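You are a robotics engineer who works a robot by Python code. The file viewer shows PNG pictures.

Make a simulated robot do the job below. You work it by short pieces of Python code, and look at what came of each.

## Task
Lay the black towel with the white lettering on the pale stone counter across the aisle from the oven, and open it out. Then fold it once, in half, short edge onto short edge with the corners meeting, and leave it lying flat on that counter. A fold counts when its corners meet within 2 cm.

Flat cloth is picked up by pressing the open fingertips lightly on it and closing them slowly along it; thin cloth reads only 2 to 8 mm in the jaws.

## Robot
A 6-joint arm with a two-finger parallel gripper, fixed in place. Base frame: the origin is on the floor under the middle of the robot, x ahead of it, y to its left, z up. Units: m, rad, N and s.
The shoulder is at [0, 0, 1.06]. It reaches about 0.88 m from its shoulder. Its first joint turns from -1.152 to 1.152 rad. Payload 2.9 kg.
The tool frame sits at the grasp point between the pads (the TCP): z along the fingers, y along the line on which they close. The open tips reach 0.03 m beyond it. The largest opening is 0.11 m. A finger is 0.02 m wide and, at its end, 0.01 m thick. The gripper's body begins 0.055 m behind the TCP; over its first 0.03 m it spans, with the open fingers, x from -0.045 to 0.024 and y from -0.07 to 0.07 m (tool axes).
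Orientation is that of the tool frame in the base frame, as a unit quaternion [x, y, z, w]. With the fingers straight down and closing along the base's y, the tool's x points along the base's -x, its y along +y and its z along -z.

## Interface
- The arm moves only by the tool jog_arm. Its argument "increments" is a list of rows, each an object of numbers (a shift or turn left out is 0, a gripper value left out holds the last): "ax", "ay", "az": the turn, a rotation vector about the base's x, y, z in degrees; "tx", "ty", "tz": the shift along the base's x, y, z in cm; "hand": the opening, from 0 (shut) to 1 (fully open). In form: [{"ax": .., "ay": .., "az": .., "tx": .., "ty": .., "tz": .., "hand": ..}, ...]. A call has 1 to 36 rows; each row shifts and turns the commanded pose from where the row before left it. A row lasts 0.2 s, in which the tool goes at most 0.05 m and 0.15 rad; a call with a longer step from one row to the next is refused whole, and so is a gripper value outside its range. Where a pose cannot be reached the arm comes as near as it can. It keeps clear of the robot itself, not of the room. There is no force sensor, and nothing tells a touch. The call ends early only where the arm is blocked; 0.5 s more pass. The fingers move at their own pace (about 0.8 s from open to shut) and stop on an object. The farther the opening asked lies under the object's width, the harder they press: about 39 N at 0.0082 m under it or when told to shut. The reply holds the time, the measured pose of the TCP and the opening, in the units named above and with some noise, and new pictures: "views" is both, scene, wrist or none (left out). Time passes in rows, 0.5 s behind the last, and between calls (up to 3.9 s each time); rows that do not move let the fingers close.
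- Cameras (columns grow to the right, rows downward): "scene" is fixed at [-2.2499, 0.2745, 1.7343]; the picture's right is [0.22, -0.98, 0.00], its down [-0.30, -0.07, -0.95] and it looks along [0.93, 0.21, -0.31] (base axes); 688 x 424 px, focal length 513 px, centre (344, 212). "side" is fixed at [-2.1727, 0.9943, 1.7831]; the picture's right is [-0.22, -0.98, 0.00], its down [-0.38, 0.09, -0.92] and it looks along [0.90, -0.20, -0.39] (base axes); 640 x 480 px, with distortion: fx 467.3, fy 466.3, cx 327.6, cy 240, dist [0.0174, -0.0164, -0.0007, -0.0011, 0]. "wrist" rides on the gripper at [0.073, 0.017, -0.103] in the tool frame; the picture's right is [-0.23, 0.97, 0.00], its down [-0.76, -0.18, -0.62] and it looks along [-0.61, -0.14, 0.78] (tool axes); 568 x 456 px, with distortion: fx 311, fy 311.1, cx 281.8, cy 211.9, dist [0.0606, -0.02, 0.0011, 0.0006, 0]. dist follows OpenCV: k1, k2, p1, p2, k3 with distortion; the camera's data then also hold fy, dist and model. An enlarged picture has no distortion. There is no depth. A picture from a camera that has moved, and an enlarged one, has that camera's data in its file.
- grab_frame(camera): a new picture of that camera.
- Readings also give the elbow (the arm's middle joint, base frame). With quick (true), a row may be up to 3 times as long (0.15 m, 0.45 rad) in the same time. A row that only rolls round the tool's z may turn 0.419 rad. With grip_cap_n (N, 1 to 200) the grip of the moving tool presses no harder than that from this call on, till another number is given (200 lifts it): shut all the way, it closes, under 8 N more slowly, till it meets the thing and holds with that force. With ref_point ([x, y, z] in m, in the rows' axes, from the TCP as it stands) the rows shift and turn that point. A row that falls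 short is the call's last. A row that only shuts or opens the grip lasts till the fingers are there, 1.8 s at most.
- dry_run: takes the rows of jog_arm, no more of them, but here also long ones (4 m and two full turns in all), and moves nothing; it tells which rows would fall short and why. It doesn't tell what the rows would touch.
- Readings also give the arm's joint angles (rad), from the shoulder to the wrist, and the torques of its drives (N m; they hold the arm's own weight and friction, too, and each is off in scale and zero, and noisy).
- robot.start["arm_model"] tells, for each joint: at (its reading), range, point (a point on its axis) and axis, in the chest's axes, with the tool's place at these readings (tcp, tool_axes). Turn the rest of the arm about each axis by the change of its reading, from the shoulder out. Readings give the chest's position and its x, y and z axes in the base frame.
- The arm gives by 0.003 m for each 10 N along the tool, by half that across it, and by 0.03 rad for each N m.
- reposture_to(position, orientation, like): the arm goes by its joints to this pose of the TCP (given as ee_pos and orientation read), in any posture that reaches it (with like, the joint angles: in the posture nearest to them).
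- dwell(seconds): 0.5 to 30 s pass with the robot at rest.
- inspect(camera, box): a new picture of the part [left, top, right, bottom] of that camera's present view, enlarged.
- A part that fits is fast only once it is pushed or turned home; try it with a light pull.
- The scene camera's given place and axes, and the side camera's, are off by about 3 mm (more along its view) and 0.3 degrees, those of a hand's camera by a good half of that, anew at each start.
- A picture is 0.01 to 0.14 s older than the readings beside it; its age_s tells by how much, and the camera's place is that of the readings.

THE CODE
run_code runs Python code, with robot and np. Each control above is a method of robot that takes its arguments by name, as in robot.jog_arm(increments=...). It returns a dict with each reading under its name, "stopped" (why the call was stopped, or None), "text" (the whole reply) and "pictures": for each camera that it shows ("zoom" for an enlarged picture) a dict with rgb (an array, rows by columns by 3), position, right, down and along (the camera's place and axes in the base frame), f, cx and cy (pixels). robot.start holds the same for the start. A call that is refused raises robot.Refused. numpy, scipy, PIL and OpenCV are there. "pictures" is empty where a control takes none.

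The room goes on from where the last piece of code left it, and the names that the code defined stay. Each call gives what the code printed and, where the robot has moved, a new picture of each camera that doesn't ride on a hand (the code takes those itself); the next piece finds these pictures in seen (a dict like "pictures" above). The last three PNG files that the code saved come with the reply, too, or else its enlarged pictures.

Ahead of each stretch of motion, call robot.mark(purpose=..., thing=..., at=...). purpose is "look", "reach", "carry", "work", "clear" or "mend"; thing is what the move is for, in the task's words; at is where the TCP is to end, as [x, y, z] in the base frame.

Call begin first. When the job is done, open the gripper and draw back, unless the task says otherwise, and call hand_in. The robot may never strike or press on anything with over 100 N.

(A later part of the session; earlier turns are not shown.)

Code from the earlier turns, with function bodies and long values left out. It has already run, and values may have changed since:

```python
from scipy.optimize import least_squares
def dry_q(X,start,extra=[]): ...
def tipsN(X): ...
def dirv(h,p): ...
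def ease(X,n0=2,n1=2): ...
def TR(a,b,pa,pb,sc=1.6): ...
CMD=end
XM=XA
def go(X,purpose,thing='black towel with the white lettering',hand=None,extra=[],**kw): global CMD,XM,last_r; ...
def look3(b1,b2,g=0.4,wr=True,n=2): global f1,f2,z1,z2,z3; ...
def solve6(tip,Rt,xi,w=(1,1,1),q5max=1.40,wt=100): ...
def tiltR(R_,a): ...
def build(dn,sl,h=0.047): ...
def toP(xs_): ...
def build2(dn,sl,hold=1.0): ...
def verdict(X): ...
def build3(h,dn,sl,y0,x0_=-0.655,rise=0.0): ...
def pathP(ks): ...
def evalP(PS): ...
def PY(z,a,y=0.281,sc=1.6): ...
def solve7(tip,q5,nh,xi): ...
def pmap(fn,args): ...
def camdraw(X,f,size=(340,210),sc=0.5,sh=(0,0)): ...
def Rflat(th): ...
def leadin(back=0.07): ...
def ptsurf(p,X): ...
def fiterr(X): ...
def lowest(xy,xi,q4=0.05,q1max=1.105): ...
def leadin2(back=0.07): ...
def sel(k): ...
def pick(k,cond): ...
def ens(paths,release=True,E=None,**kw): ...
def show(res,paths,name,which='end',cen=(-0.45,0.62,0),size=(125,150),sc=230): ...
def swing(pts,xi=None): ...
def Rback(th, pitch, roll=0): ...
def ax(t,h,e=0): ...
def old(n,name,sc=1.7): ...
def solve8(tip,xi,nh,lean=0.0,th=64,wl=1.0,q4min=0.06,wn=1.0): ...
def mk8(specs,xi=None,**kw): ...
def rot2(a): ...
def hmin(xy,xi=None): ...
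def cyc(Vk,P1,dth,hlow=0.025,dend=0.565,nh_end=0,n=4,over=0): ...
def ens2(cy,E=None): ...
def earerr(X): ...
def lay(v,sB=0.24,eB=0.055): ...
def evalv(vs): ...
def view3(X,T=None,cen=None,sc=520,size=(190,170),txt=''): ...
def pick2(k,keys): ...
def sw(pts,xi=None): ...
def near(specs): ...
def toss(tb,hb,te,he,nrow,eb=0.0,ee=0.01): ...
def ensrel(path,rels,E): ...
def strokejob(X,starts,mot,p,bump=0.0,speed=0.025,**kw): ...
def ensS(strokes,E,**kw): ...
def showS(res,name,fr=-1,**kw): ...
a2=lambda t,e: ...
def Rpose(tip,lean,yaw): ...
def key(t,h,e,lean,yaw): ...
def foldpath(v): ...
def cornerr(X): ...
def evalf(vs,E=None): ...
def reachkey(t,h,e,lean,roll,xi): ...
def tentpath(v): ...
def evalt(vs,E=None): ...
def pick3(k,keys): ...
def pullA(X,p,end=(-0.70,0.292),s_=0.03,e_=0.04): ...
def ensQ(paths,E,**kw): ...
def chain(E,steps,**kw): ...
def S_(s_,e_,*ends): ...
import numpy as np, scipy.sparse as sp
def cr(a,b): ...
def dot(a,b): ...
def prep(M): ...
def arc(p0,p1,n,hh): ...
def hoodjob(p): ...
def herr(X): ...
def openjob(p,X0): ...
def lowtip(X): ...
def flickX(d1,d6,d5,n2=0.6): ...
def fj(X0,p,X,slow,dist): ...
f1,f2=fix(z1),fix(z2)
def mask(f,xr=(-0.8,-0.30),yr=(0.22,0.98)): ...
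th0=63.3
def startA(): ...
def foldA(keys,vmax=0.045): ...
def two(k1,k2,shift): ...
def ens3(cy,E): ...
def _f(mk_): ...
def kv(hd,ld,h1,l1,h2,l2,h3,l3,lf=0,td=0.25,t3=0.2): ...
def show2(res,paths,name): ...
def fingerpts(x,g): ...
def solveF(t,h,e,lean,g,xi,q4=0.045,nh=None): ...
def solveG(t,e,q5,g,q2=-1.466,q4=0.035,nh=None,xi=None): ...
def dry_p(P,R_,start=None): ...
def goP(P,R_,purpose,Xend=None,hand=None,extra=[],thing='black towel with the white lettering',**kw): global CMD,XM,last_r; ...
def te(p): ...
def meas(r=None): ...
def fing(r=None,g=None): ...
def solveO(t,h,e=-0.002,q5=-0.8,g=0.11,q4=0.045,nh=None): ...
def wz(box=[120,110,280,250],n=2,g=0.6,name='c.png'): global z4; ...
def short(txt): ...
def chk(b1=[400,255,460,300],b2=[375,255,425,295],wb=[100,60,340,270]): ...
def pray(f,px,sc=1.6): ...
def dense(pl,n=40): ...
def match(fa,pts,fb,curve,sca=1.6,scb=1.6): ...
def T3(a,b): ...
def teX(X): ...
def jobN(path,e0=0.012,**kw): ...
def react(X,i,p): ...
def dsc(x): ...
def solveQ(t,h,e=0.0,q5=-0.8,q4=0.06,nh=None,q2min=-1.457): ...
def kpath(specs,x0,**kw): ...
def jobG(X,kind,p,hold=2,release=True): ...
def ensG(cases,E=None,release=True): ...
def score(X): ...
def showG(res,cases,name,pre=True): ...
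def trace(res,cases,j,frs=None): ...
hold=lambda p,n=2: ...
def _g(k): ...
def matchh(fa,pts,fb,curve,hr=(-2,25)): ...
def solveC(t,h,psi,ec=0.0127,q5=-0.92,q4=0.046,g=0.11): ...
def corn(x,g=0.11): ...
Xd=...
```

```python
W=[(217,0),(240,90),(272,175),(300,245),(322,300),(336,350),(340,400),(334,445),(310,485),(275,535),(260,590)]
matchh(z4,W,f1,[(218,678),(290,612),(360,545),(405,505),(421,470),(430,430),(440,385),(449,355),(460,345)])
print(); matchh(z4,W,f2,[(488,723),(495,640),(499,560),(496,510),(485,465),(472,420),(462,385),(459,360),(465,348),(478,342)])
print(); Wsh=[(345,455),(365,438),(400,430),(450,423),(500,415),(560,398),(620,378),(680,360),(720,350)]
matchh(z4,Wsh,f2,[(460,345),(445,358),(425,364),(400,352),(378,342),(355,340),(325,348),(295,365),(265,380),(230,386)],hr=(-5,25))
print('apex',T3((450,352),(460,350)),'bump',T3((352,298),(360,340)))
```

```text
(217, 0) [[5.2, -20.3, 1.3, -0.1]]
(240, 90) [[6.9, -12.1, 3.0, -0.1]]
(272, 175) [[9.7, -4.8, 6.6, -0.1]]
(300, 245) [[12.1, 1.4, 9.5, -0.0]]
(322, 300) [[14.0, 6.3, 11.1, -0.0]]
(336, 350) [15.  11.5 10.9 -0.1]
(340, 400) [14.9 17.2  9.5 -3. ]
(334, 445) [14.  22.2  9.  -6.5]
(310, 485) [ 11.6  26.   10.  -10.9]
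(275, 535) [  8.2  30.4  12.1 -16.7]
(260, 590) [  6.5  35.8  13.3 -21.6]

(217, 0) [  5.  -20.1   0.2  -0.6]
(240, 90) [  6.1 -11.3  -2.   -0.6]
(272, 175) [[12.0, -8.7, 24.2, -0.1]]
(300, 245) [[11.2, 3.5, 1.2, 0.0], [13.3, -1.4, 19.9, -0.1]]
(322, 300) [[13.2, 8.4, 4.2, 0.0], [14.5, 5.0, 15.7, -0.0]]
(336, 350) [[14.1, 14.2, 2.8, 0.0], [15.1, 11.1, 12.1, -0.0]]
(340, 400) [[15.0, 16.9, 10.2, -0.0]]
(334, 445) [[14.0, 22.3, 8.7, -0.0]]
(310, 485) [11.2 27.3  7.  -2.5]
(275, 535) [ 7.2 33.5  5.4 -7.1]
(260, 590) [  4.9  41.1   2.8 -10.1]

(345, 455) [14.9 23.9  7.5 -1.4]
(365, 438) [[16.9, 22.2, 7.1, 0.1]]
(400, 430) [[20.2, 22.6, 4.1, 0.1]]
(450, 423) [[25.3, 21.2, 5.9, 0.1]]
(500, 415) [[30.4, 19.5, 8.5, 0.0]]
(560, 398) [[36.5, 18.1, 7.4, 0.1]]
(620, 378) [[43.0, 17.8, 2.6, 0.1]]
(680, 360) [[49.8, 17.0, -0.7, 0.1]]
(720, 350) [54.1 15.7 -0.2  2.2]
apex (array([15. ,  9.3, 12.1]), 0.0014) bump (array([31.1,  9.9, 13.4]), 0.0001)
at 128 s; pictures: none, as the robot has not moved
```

```python
def solveK(t,h,psi,g,ec=0.0127,q5=-0.92,q4=0.046):
    """inner low corner of the outer pad at (t,ec,h)"""
    p=ax(t,h,ec)
    def f(v):
        x=np.array([v[0],v[3],q4,q5,v[1],v[2]]); T,R_=tipsN(x); T,R_=T[0],R_[0]; return np.r_[10*(T-g/2*R_[:,1]-0.009*R_[:,0]-p),R_[:,0]@dirv(th0+psi,0)]
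    v=least_squares(f,[0.45,-1.35,-1.2,-1.45],xtol=1e-12,ftol=1e-12).x; return np.array([v[0],v[3],q4,q5,v[1],v[2]])
print(corn(XM[-1]))
n=20; gs=np.linspace(0.11,0.034,n+1)
tt=np.r_[0.014,np.interp(np.arange(1,n+1),[0,2,n],[0.014,0.0128,0.0128])]; hh=np.r_[0.0042,np.interp(np.arange(1,n+1),[0,3,n],[0.0042,0.0052,0.0054])]
Xc=np.array([solveK(t_,h_,20,g) for t_,h_,g in zip(tt,hh,gs)])
for i in (0,1,10,20): print(dsc(Xc[i]),Xc[i,1].round(4),corn(Xc[i],gs[i]))
print(corn(solveK(0.014,0.0054,20,0.003),0.003),solveK(0.014,0.0054,20,0.003).round(4))
hand=np.r_[gs[1:],gs[-1]]/0.11
t_=dry_q(Xc,CMD); print(t_)
if t_.startswith('every'):
    r=go(Xc,'reach',hand=hand,extra=[{}]); chk([410,262,455,296],[385,262,420,290],[190,130,370,290])
```

```text
[[15.0, 12.8, 3.1], [9.0, -3.7, 7.2], [116.8, -17.0, 32.3], [110.8, -33.4, 36.4]]
t,e,h [ 62. -10.  21.] lean 10 side 18 yaw 20 xel 13 q[ 0.45 -1.45  0.05 -0.92 -1.34 -1.23] det 6.5 -1.4512 [[14.0, 12.7, 4.2], [8.0, -3.8, 8.4], [115.8, -17.0, 33.3], [109.9, -33.5, 37.4]]
t,e,h [ 60. -10.  20.] lean 10 side 17 yaw 20 xel 13 q[ 0.45 -1.45  0.05 -0.92 -1.34 -1.23] det 6.5 -1.4513 [[13.4, 12.7, 4.5], [7.4, -3.8, 8.7], [111.8, -16.2, 32.1], [105.8, -32.6, 36.3]]
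t,e,h [43. -6. 15.] lean 8 side 16 yaw 20 xel 13 q[ 0.43 -1.45  0.05 -0.92 -1.38 -1.22] det 6.9 -1.4549 [[12.8, 12.7, 5.3], [6.8, -3.8, 9.2], [79.9, -7.8, 21.5], [73.9, -24.4, 25.4]]
t,e,h [26. -1. 10.] lean 6 side 15 yaw 20 xel 12 q[ 0.42 -1.46  0.05 -0.92 -1.42 -1.21] det 7.3 -1.4584 [[12.8, 12.7, 5.4], [6.8, -3.9, 9.1], [44.6, 2.5, 11.7], [38.6, -14.0, 15.4]]
[[14.0, 12.7, 5.4], [8.0, -3.9, 8.9], [16.8, 11.8, 5.9], [10.8, -4.8, 9.3]] [ 0.4071 -1.4602  0.046  -0.92   -1.4498 -1.2024]
every row is in reach
t: 132.8
ee_pos: [-0.6121, 0.3511, 0.954]
orientation: [0.067, 0.988, 0.1, -0.096]
opening: 0.0341
joint angles: [0.419, -1.456, 0.0, 0.04, -0.901, -1.417, -1.196]
joint torques: [0.15, 18.35, 0.17, 6.24, 0.04, 0.11, 0.02]
elbow: [-0.3289, 0.1475, 1.1292]
joints allow a turn about the tool's z of: [4.189, -1.745]
chest position: [-0.0004, 0.0, 1.0611]
chest axes: [[1.0, 0.0, 0.0], [0.0, 1.0, 0.0], [0.0, 0.0, 1.0]]
stopped: None  want [-0.6114  0.3511  0.9537] [ 0.418 -1.458  0.046 -0.92  -1.416 -1.211]
[[ 12.4  12.2   5.7]
 [  6.4  -4.3   9.3]
 [  5.8  14.3   4.4]
 [ 44.3   2.   12. ]
 [ 38.3 -14.6  15.6]]
meas-cmd [-0.7 -0.   0.3] [-0.0017 -0.0009  0.0014]
at 133 s; pictures: scene, side, a.png, b.png, c.png
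```

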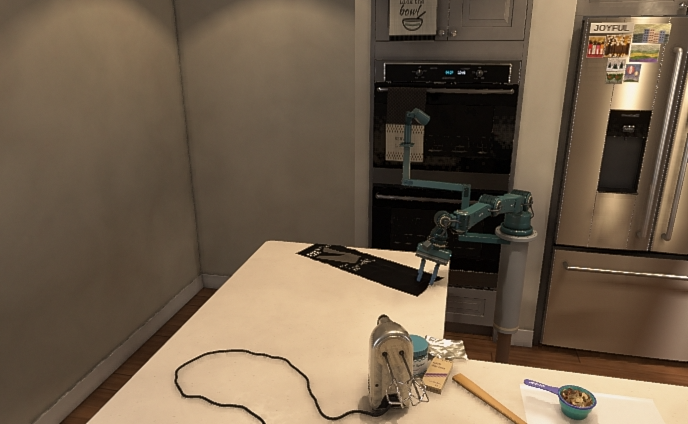

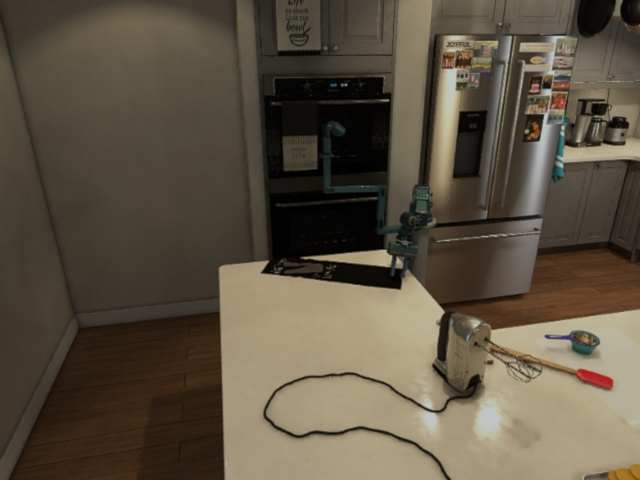

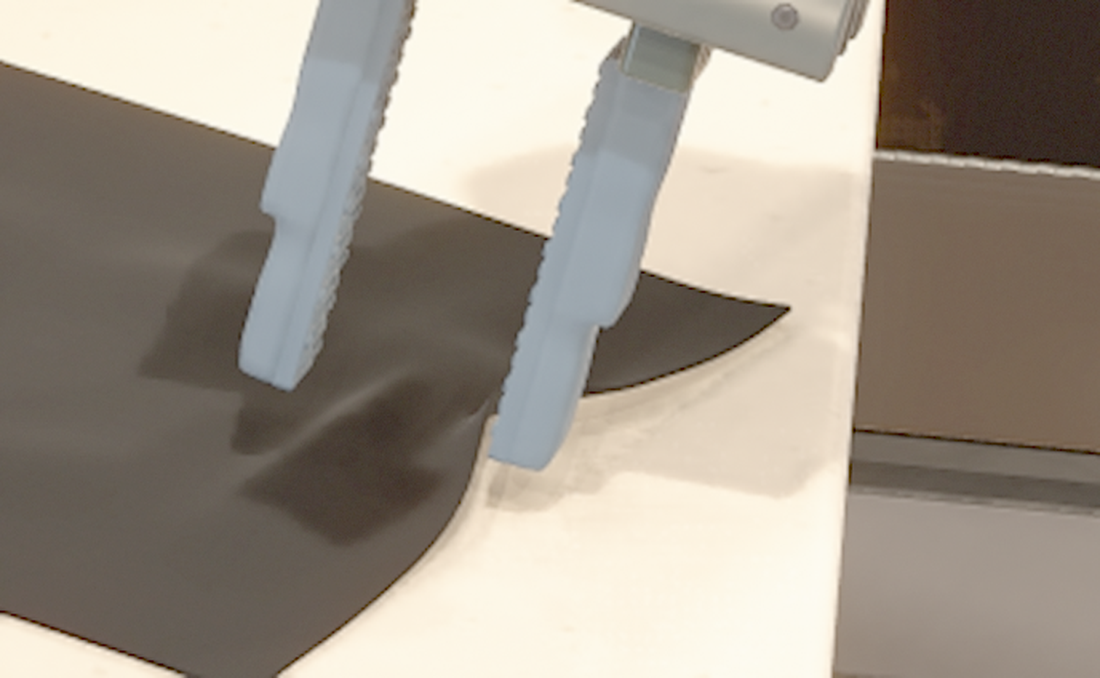

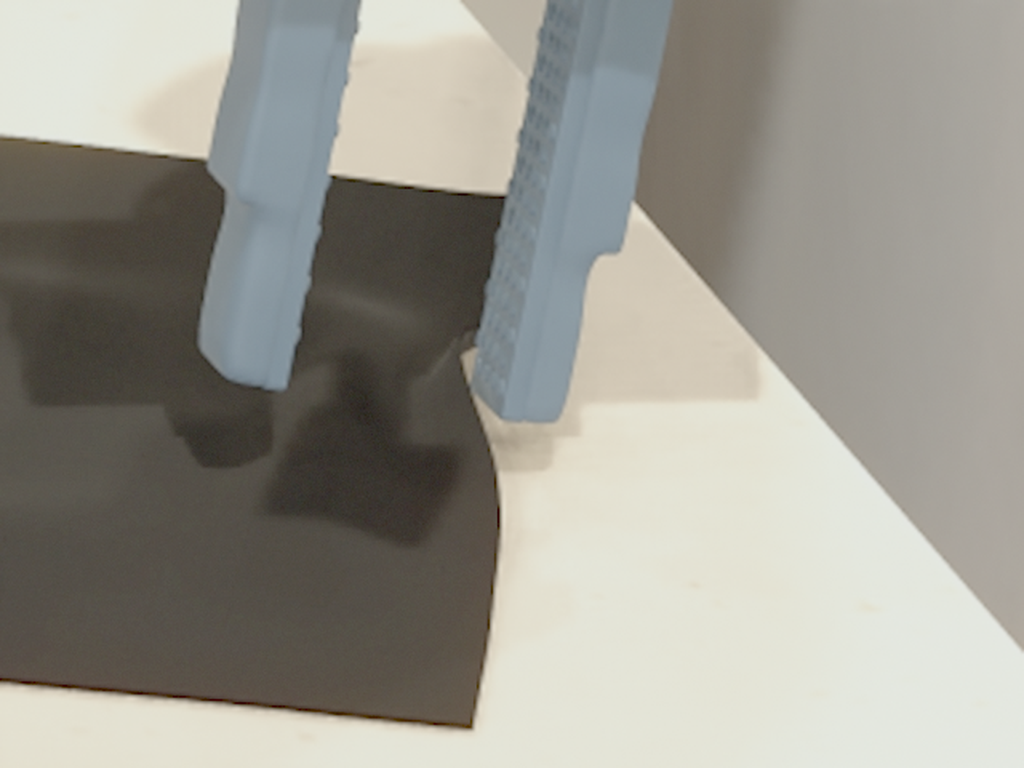

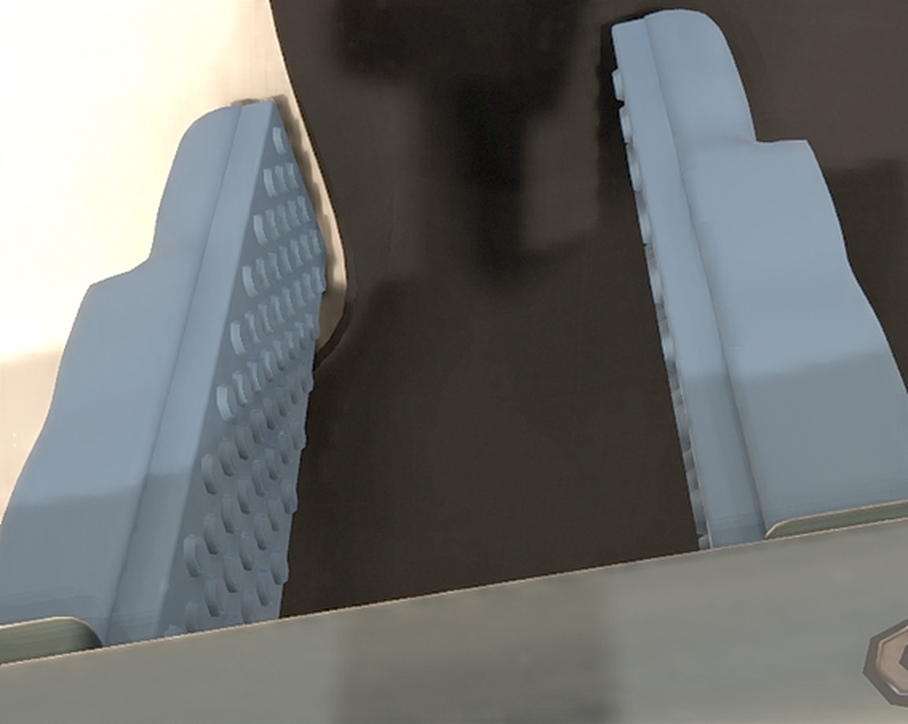

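```python
look3([420,272,446,292],[392,268,412,284],wr=False,g=0.28,n=6); wz([215,110,345,240],n=6,g=0.25)
```

```text
at 133 s; pictures: a.png, b.png, c.png
```

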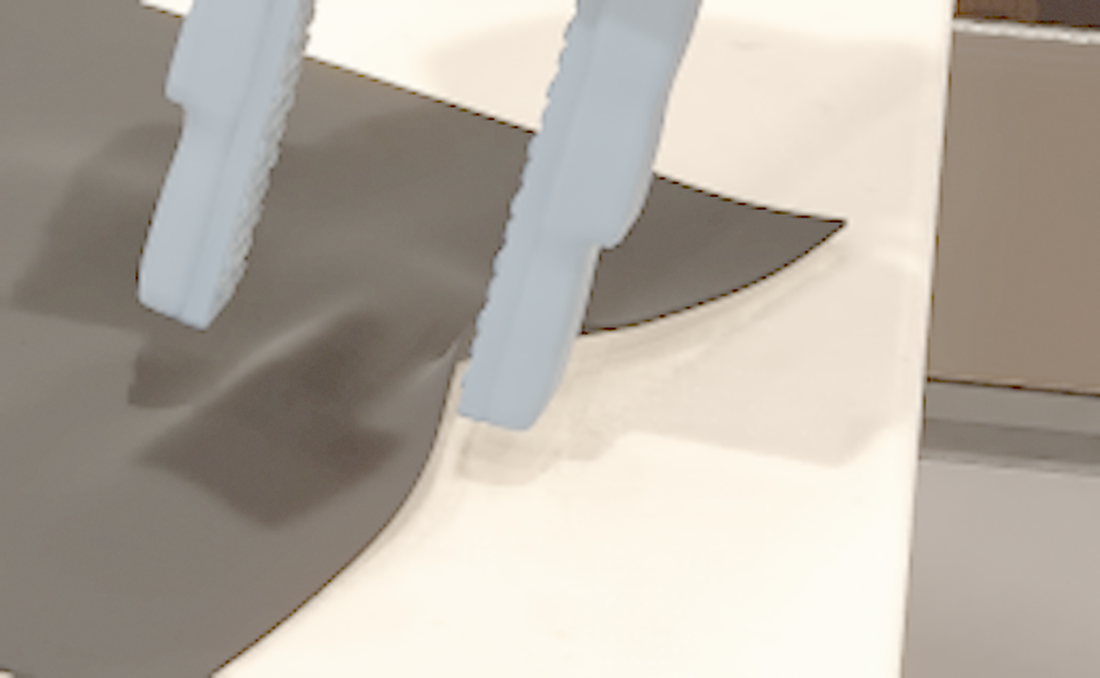

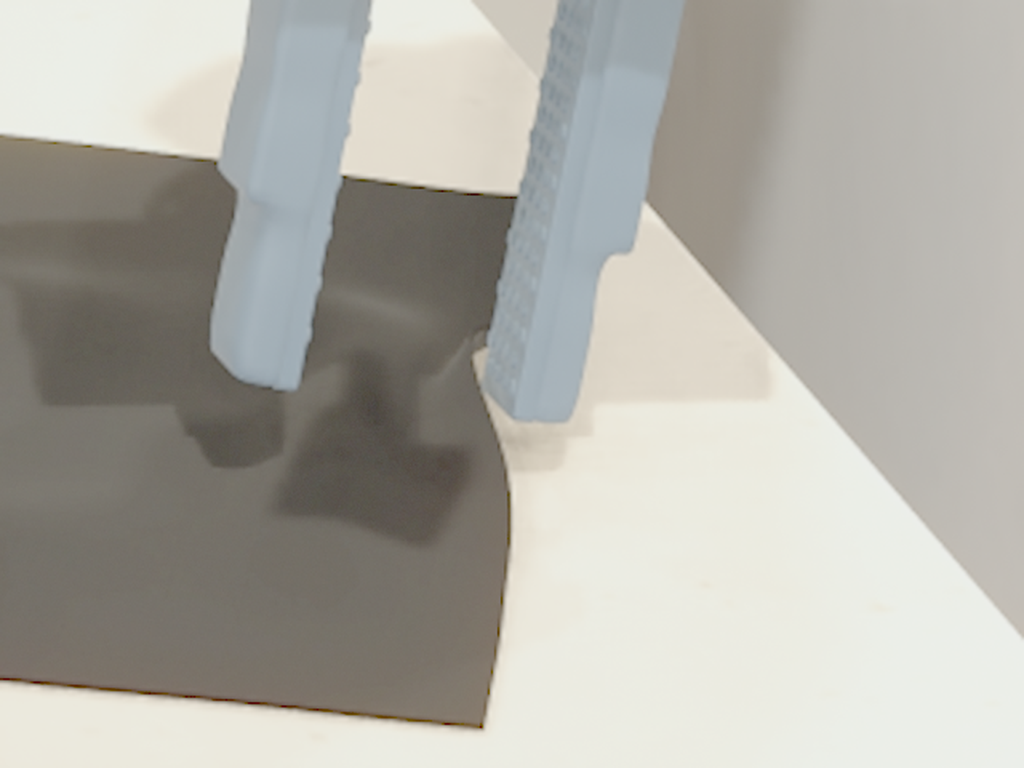

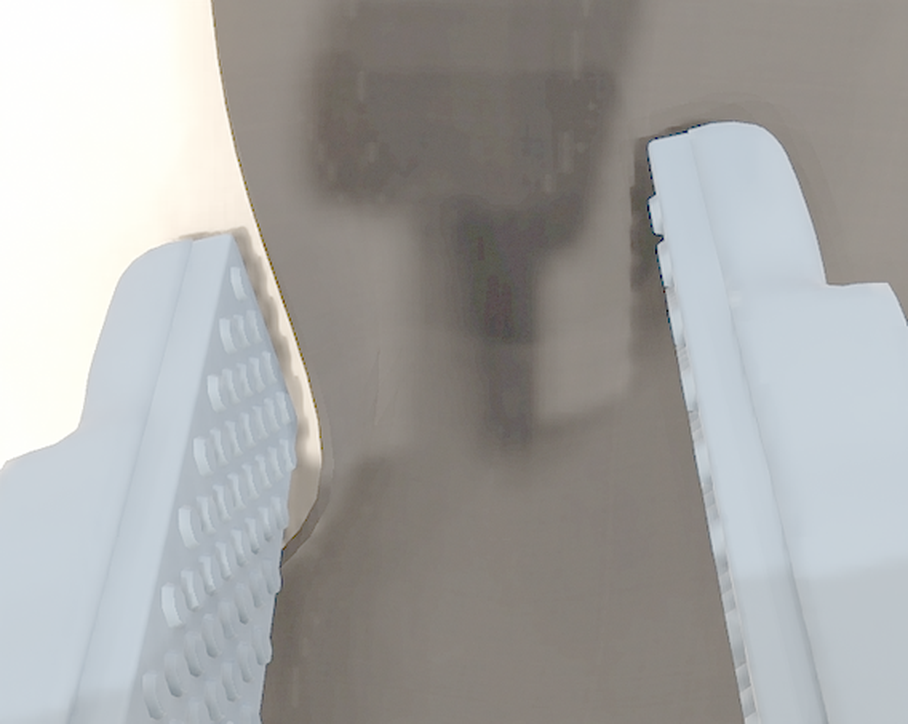

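```python
def T2(fa,a,fb,b): o=TR(a,b,fa,fb); return (1e3*te(o[0])[0]).round(1),round(1e3*o[1][0],1)
print('arm shadow right corner',T2(z4,(540,420),f2,(345,358)),T2(z4,(540,420),f1,(345,312)))
print('arm shadow end',T2(z4,(505,470),f2,(368,350)),T2(z4,(505,470),f1,(365,305)))
print('box corner',T2(z4,(320,190),f2,(468,448)),T2(z4,(410,210),f2,(415,440)),T2(z4,(578,245),f2,(322,412)))
W=[(213,0),(222,90),(245,185),(275,275),(300,345),(317,410),(322,460),(315,500),(298,530),(283,548)]
matchh(z4,W,f1,[(215,678),(290,615),(360,548),(405,500),(428,460),(440,420),(450,385),(457,365),(468,358)])
print(); matchh(z4,W,f2,[(483,728),(495,650),(508,560),(510,500),(502,455),(490,415),(478,380),(472,358),(476,350),(486,346)])
```

```text
arm shadow right corner (array([34.1, 14. ,  7.7]), 0.4) (array([34.2, 13.6,  8.9]), 0.0)
arm shadow end (array([31.2, 19.3,  7. ]), 0.7) (array([32.5, 18.1,  8.8]), 1.1)
box corner (array([12.6, -5.2,  3.9]), 0.8) (array([20.9, -3.9,  3.6]), 0.6) (array([36. , -2.1,  5.9]), 0.6)
(213, 0) [[3.7, -20.6, 4.4, -0.1]]
(222, 90) [[4.6, -13.8, 7.5, -0.0]]
(245, 185) [[6.6, -6.9, 11.5, -0.1]]
(275, 275) [[9.3, 0.2, 13.3, -0.0]]
(300, 345) [[11.8, 6.8, 11.3, -0.1]]
(317, 410) [13.8 13.6  8.5 -0.9]
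(322, 460) [14.7 19.3  6.2 -2.9]
(315, 500) [14.4 23.8  4.8 -5.4]
(298, 530) [12.9 27.   4.6 -8.3]
(283, 548) [ 11.6  28.8   4.8 -10.5]

(213, 0) [[3.7, -20.5, 2.7, 0.0]]
(222, 90) [[4.6, -12.9, 1.8, 0.0]]
(245, 185) [[6.8, -5.4, 4.3, 0.1]]
(275, 275) [[9.6, 1.7, 7.4, 0.1]]
(300, 345) [[11.9, 7.2, 9.7, 0.0], [11.5, 5.1, 16.9, -0.0]]
(317, 410) [13.7 12.9 10.6  0.2]
(322, 460) [14.6 18.7  7.7  0.7]
(315, 500) [14.4 23.7  5.2  0.1]
(298, 530) [[13.4, 29.8, -2.0, 0.0], [12.8, 26.4, 6.1, -0.1]]
(283, 548) [11.6 28.7  5.  -0.9]
at 133 s; pictures: none, as the robot has not moved
```

```python
gs=np.array([0.034,0.0305,0.027,0.0235,0.020,0.0165,0.013])
tt=[0.013,0.0135,0.014,0.0143,0.0145,0.0145,0.0145]; hh=[0.0058,0.0066,0.0072,0.0074,0.0074,0.007,0.0064]
Xc=np.array([solveK(t_,h_,20,g) for t_,h_,g in zip(tt,hh,gs)])
hand=np.r_[gs[1:],gs[-1]]/0.11
t_=dry_q(Xc,CMD); print(t_)
if t_.startswith('every'):
    r=go(Xc,'reach',hand=hand,extra=[{}]); print((1e3*fing()).round(1)); look3([420,272,446,292],[392,268,412,284],wr=False,g=0.28,n=4); wz([215,110,345,240],n=4,g=0.25)
```

```text
every row is in reach
t: 134.5
ee_pos: [-0.612, 0.3435, 0.9544]
orientation: [0.068, 0.989, 0.09, -0.094]
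opening: 0.0129
joint angles: [0.414, -1.456, 0.0, 0.04, -0.909, -1.438, -1.196]
joint torques: [0.15, 17.95, 0.14, 6.19, 0.01, 0.14, -0.01]
elbow: [-0.3322, 0.1446, 1.1325]
joints allow a turn about the tool's z of: [4.189, -1.745]
chest position: [-0.0004, 0.0, 1.0611]
chest axes: [[1.0, 0.0, 0.0], [0.0, 1.0, 0.0], [0.0, 0.0, 1.0]]
stopped: None  want [-0.6124  0.3432  0.9527] [ 0.412 -1.458  0.046 -0.92  -1.44  -1.207]
[[15.  12.9  8.1]
 [ 9.  -3.7 11.6]
 [ 8.5 15.   6.9]
 [27.1  9.  10.2]
 [21.2 -7.6 13.8]]
at 135 s; pictures: scene, side, a.png, b.png, c.png
```

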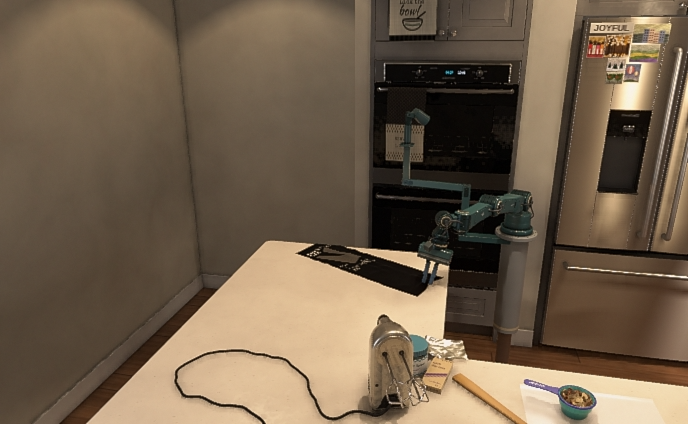

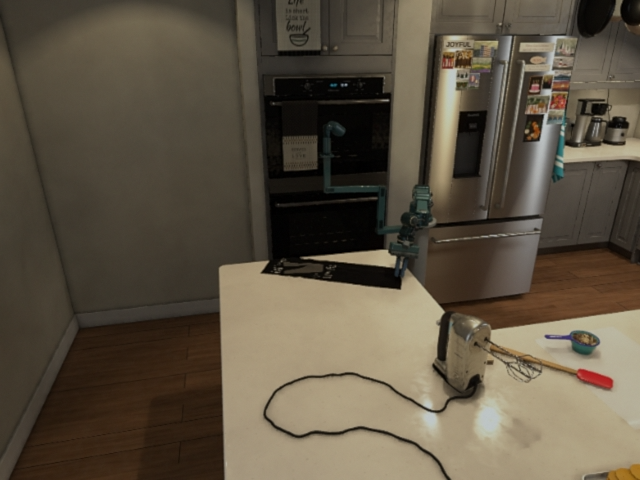

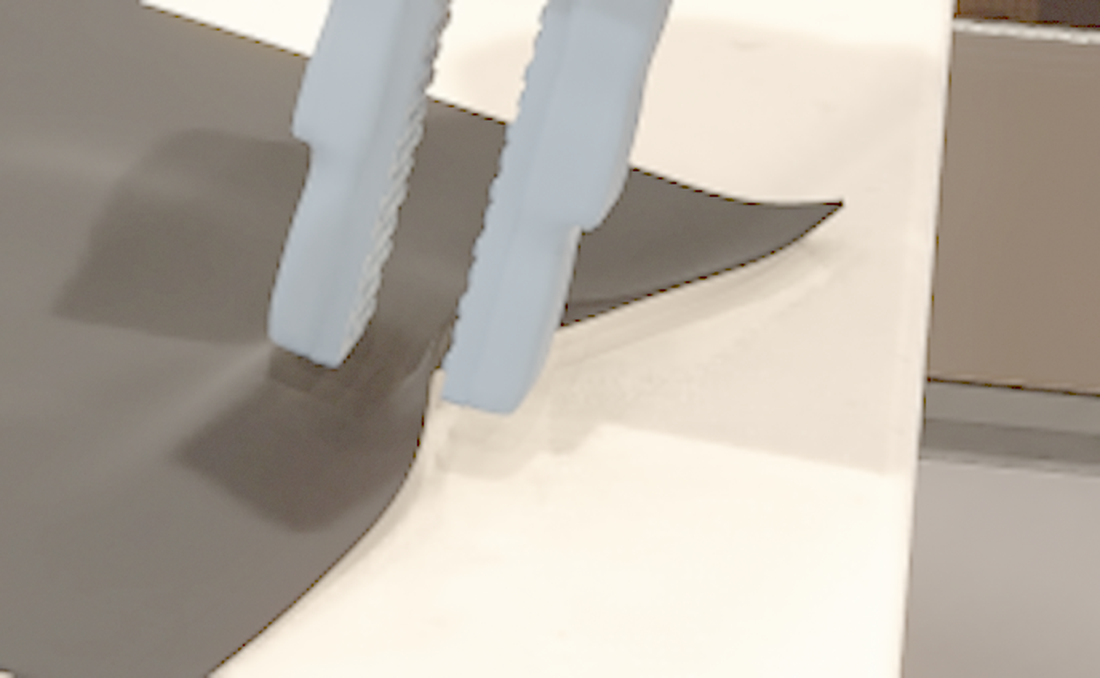

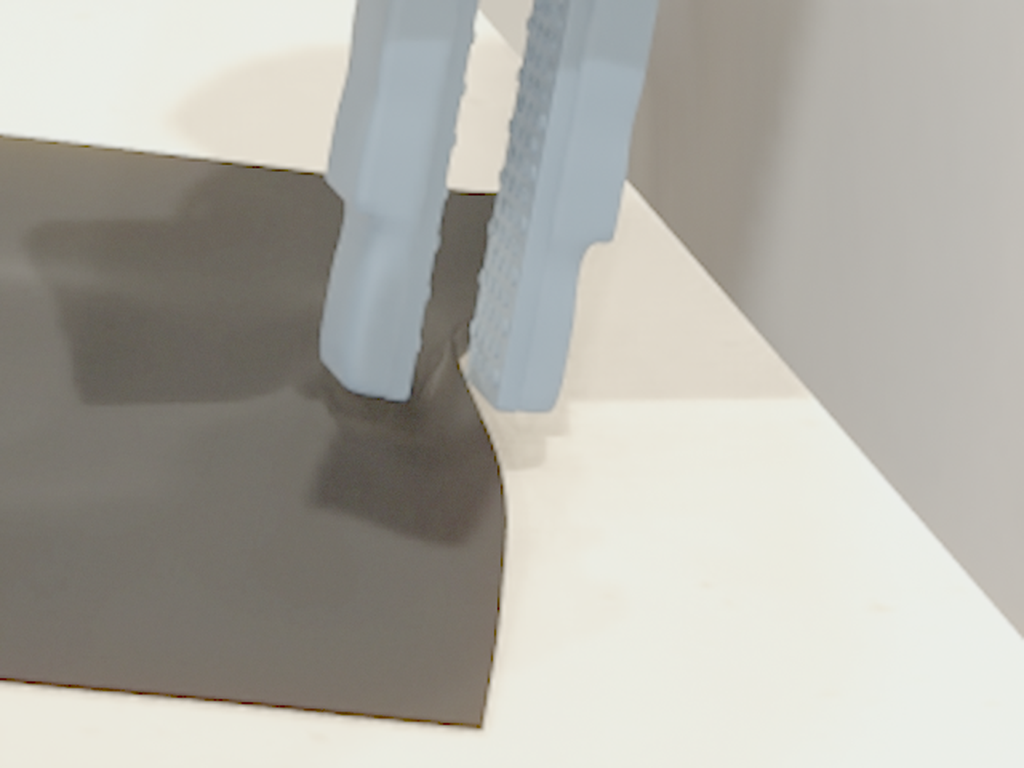

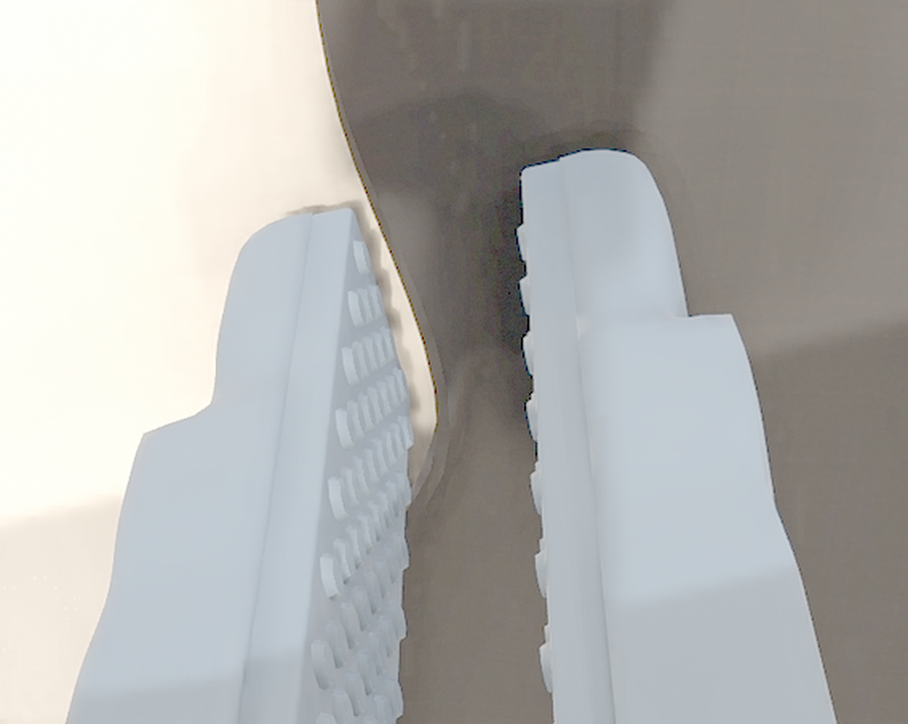

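```python
for q5 in (-0.7,-0.8,-0.92):
    o=[]
    for h_ in (0.004,0.002,0,-0.002,-0.006):
        x=solveK(0.0145,h_,20,0.006,q5=q5,q4=0.038); o.append((h_,round(float(x[1]),4),short(dry_q(x[None],CMD))))
    print(q5,o)
```

```text
-0.7 [(0.004, -1.4575, 0), (0.002, -1.4605, 0), (0, -1.4634, 0), (-0.002, -1.4664, (0.004, 0.035)), (-0.006, -1.4724, (0.009, 0.035))]
-0.8 [(0.004, -1.4578, 0), (0.002, -1.4608, 0), (0, -1.4638, 0), (-0.002, -1.4668, (0.005, 0.017)), (-0.006, -1.4729, (0.009, 0.017))]
-0.92 [(0.004, -1.4589, 0), (0.002, -1.462, 0), (0, -1.4651, (0.003, 0.0)), (-0.002, -1.4681, (0.005, 0.0)), (-0.006, -1.4743, (0.009, 0.017))]
at 135 s; pictures: scene, side
```

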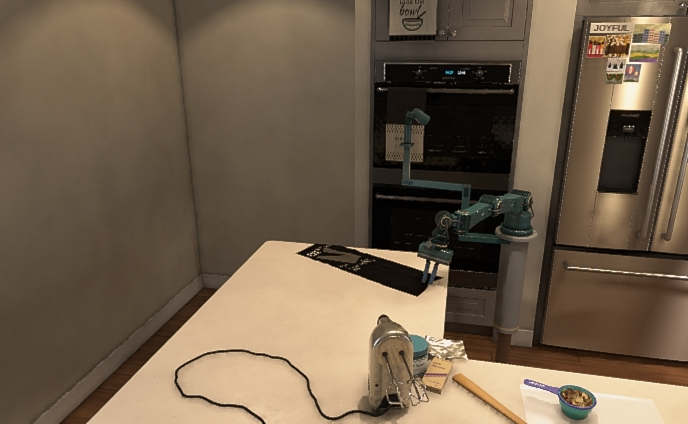

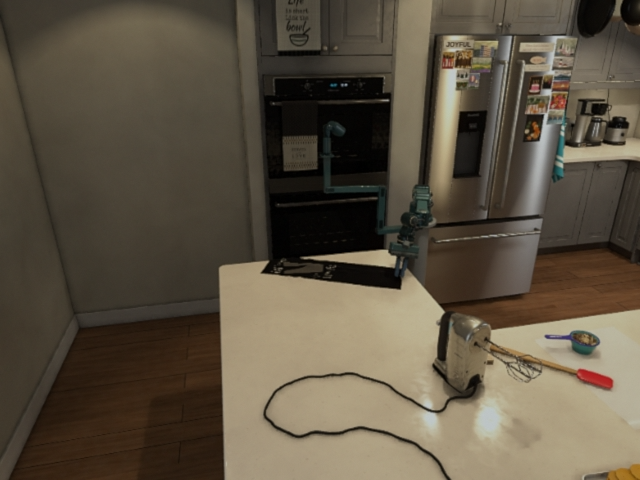

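```python
gs=np.array([0.013,0.013,0.0095,0.006,0.003,0.003])
Xc=np.array([solveK(t_,h_,20,g,q5=q5,q4=0.042) for t_,h_,g,q5 in zip([0.0143,0.014,0.0138,0.0138,0.014,0.014],[0.0046,0.003,0.0025,0.0025,0.0025,0.0025],gs,[-0.9,-0.88,-0.86,-0.85,-0.85,-0.85])])
hand=np.array([0.013,0.0095,0.006,0.0,0.0,0.0])/0.11
t_=dry_q(Xc,CMD); print(t_)
if t_.startswith('every'):
    r=go(Xc,'reach',hand=hand,extra=[{}]); print((1e3*fing()).round(1)); look3([420,272,446,292],[392,268,412,284],wr=False,g=0.28,n=4); wz([215,110,345,240],n=4,g=0.25)
```

```text
every row is in reach
t: 136.0
ee_pos: [-0.6153, 0.3395, 0.9519]
orientation: [0.065, 0.991, 0.074, -0.092]
opening: 0.0018
joint angles: [0.419, -1.461, 0.0, 0.047, -0.848, -1.47, -1.143]
joint torques: [-0.11, 15.57, 0.11, 5.04, 0.1, -0.2, 0.02]
elbow: [-0.3332, 0.1456, 1.128]
joints allow a turn about the tool's z of: [4.014, -1.745]
chest position: [-0.0003, 0.0, 1.0611]
chest axes: [[1.0, 0.0, -0.0001], [0.0, 1.0, 0.0], [0.0001, 0.0, 1.0]]
stopped: None  want [-0.6137  0.3389  0.9481] [ 0.418 -1.462  0.042 -0.85  -1.47  -1.144]
[[14.4 10.5  6.4]
 [ 8.3 -6.1  9.8]
 [ 7.8 12.7  5.4]
 [16.  10.   6.6]
 [10.  -6.6 10.1]]
at 136 s; pictures: scene, side, a.png, b.png, c.png
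```

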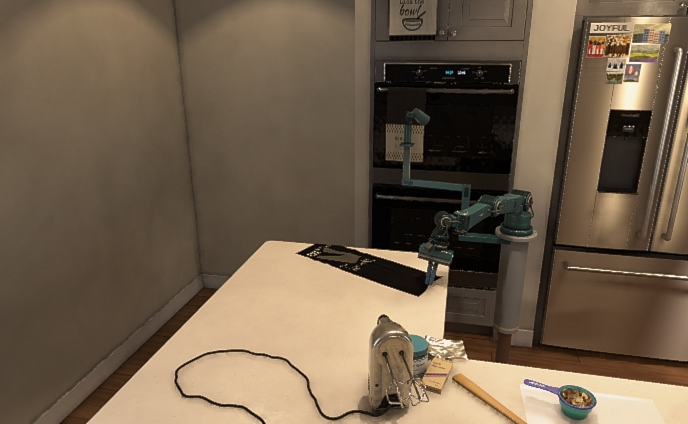

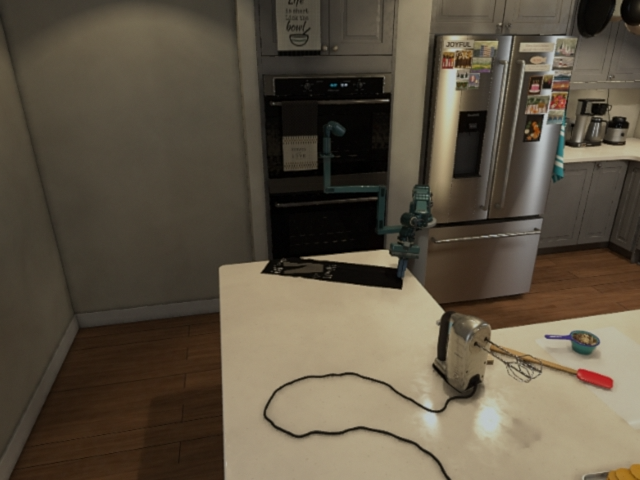

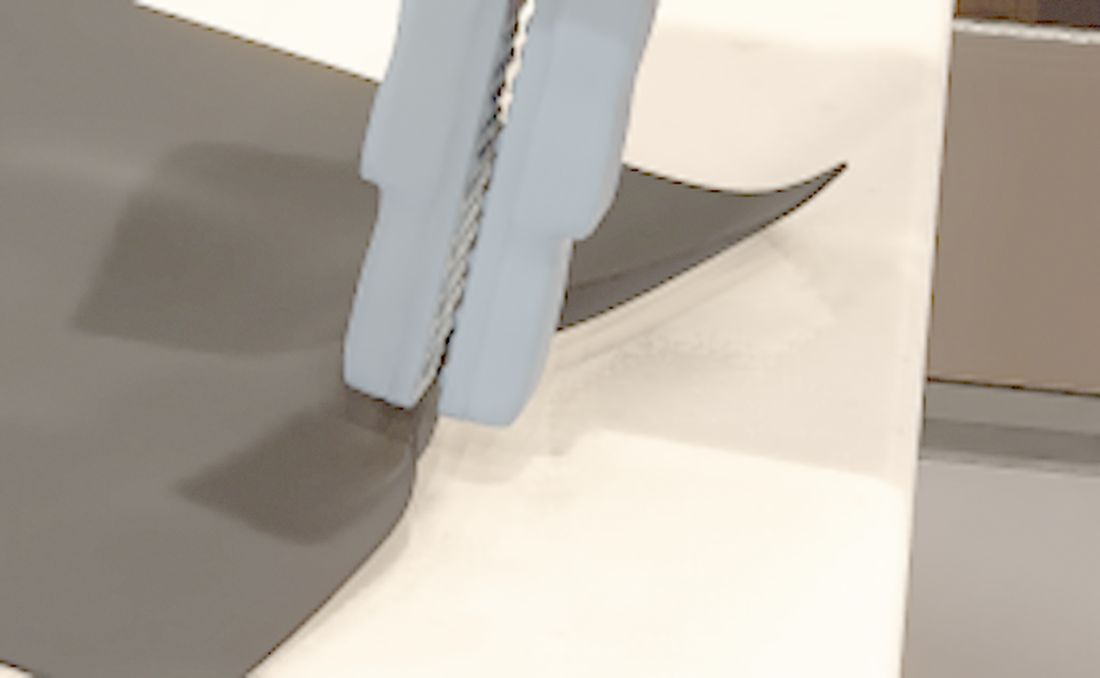

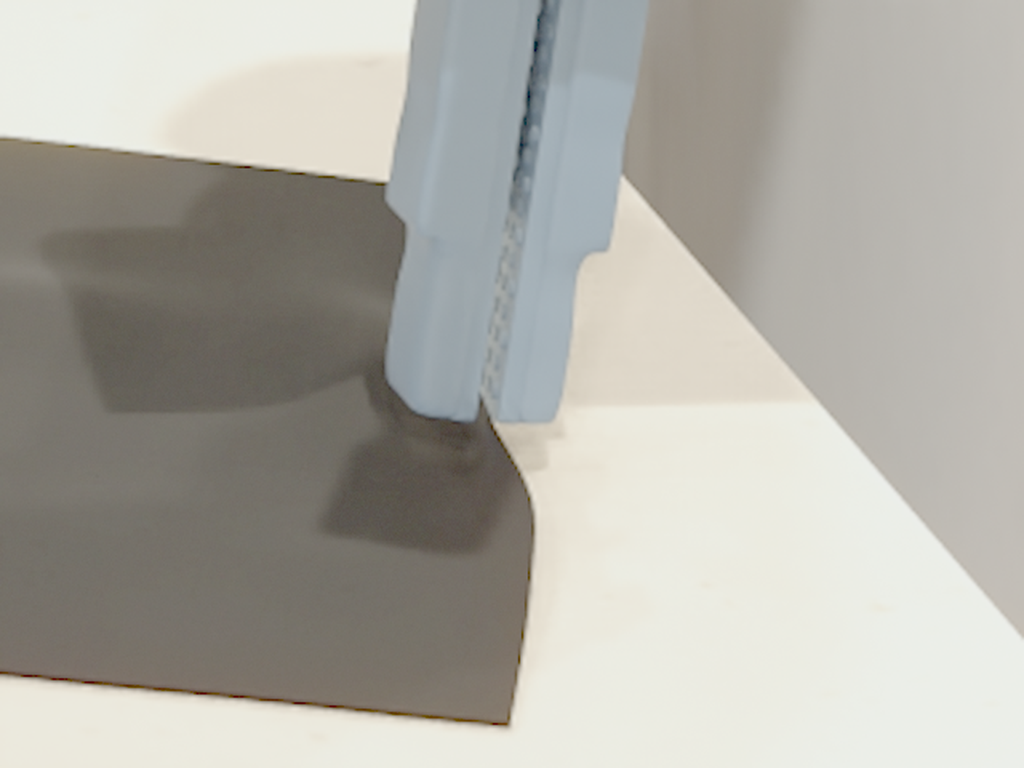

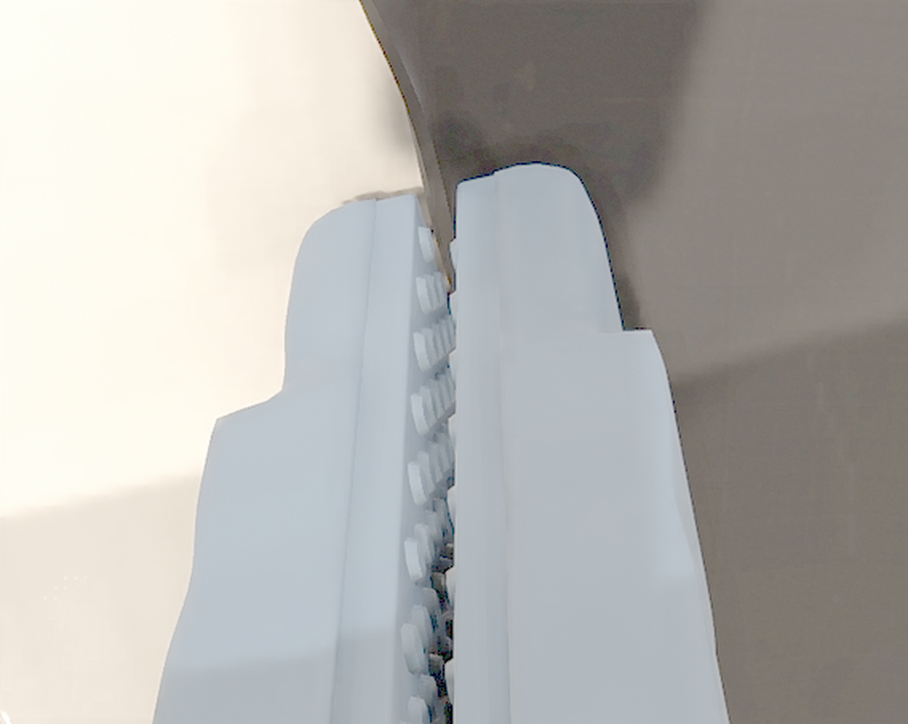

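```python
E0=0.004
S=[(0.006,0.012,E0,-0.85,0.048,15),(-0.02,0.019,E0,-0.83,0.052,4),(-0.07,0.022,E0,-0.8,0.055,0),(-0.13,0.025,E0,-0.8,0.055,0),(-0.19,0.029,E0,-0.78,0.055,0)]
Xg=ease(kpath(S,XM[-1],vmax=0.028,wmax=0.1),3,2)
for x in Xg: print(dsc(x))
t_=dry_q(Xg[1:],CMD); print(t_)
if t_.startswith('every'):
    r=go(Xg,'work'); print((1e3*fing()).round(1)); look3([320,225,510,340],[290,225,480,330])
```

```text
t,e,h [12.  4.  4.] lean 4 side 13 yaw 20 xel 11 q[ 0.42 -1.46  0.04 -0.85 -1.47 -1.14] det 6.9
t,e,h [11.  4.  7.] lean 4 side 13 yaw 19 xel 11 q[ 0.42 -1.46  0.04 -0.85 -1.47 -1.12] det 6.9
t,e,h [ 7.  4. 11.] lean 3 side 13 yaw 16 xel 11 q[ 0.41 -1.45  0.05 -0.85 -1.48 -1.07] det 7.1
t,e,h [ 1.  4. 14.] lean 3 side 13 yaw 12 xel 12 q[ 0.41 -1.45  0.05 -0.85 -1.49 -1.  ] det 7.1
t,e,h [-11.   4.  18.] lean 2 side 13 yaw 6 xel 13 q[ 0.39 -1.45  0.05 -0.84 -1.5  -0.88] det 7.1
t,e,h [-33.   3.  20.] lean 1 side 13 yaw 2 xel 13 q[ 0.37 -1.44  0.05 -0.82 -1.51 -0.75] det 6.9
t,e,h [-60.   4.  22.] lean 1 side 13 yaw 0 xel 13 q[ 0.33 -1.44  0.05 -0.8  -1.51 -0.67] det 6.7
t,e,h [-86.   5.  23.] lean 0 side 13 yaw -0 xel 13 q[ 0.29 -1.44  0.06 -0.8  -1.51 -0.62] det 6.6
t,e,h [-112.    4.   24.] lean 0 side 14 yaw -0 xel 14 q[ 0.25 -1.44  0.05 -0.8  -1.49 -0.59] det 6.4
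t,e,h [-138.    4.   25.] lean 1 side 16 yaw -0 xel 16 q[ 0.21 -1.44  0.06 -0.8  -1.46 -0.55] det 6.2
t,e,h [-164.    4.   27.] lean 1 side 17 yaw -0 xel 17 q[ 0.17 -1.44  0.05 -0.79 -1.44 -0.5 ] det 5.9
t,e,h [-181.    4.   28.] lean 1 side 18 yaw -0 xel 18 q[ 0.14 -1.44  0.05 -0.78 -1.42 -0.47] det 5.6
t,e,h [-190.    4.   29.] lean 1 side 19 yaw 0 xel 19 q[ 0.13 -1.44  0.06 -0.78 -1.4  -0.45] det 5.4
every row is in reach
t: 138.9
ee_pos: [-0.7019, 0.1589, 0.973]
orientation: [0.231, 0.959, 0.043, -0.155]
opening: 0.0018
joint angles: [0.134, -1.426, 0.0, 0.026, -0.728, -1.396, -0.4]
joint torques: [0.47, 17.96, 0.12, 6.43, 0.14, 0.16, 0.03]
elbow: [-0.3566, 0.0467, 1.1419]
joints allow a turn about the tool's z of: [3.491, -2.443]
chest position: [-0.0004, 0.0, 1.0611]
chest axes: [[1.0, 0.0, 0.0], [0.0, 1.0, 0.0], [0.0, 0.0, 1.0]]
stopped: None  want [-0.7011  0.1581  0.9719] [ 0.13  -1.44   0.055 -0.78  -1.405 -0.453]
[[-190.5   11.5   27.2]
 [-190.5   -5.6   32.9]
 [-197.5   11.4   27.1]
 [-188.7   11.5   27.2]
 [-188.7   -5.5   32.9]]
at 139 s; pictures: scene, side, a.png, b.png, c.png
```

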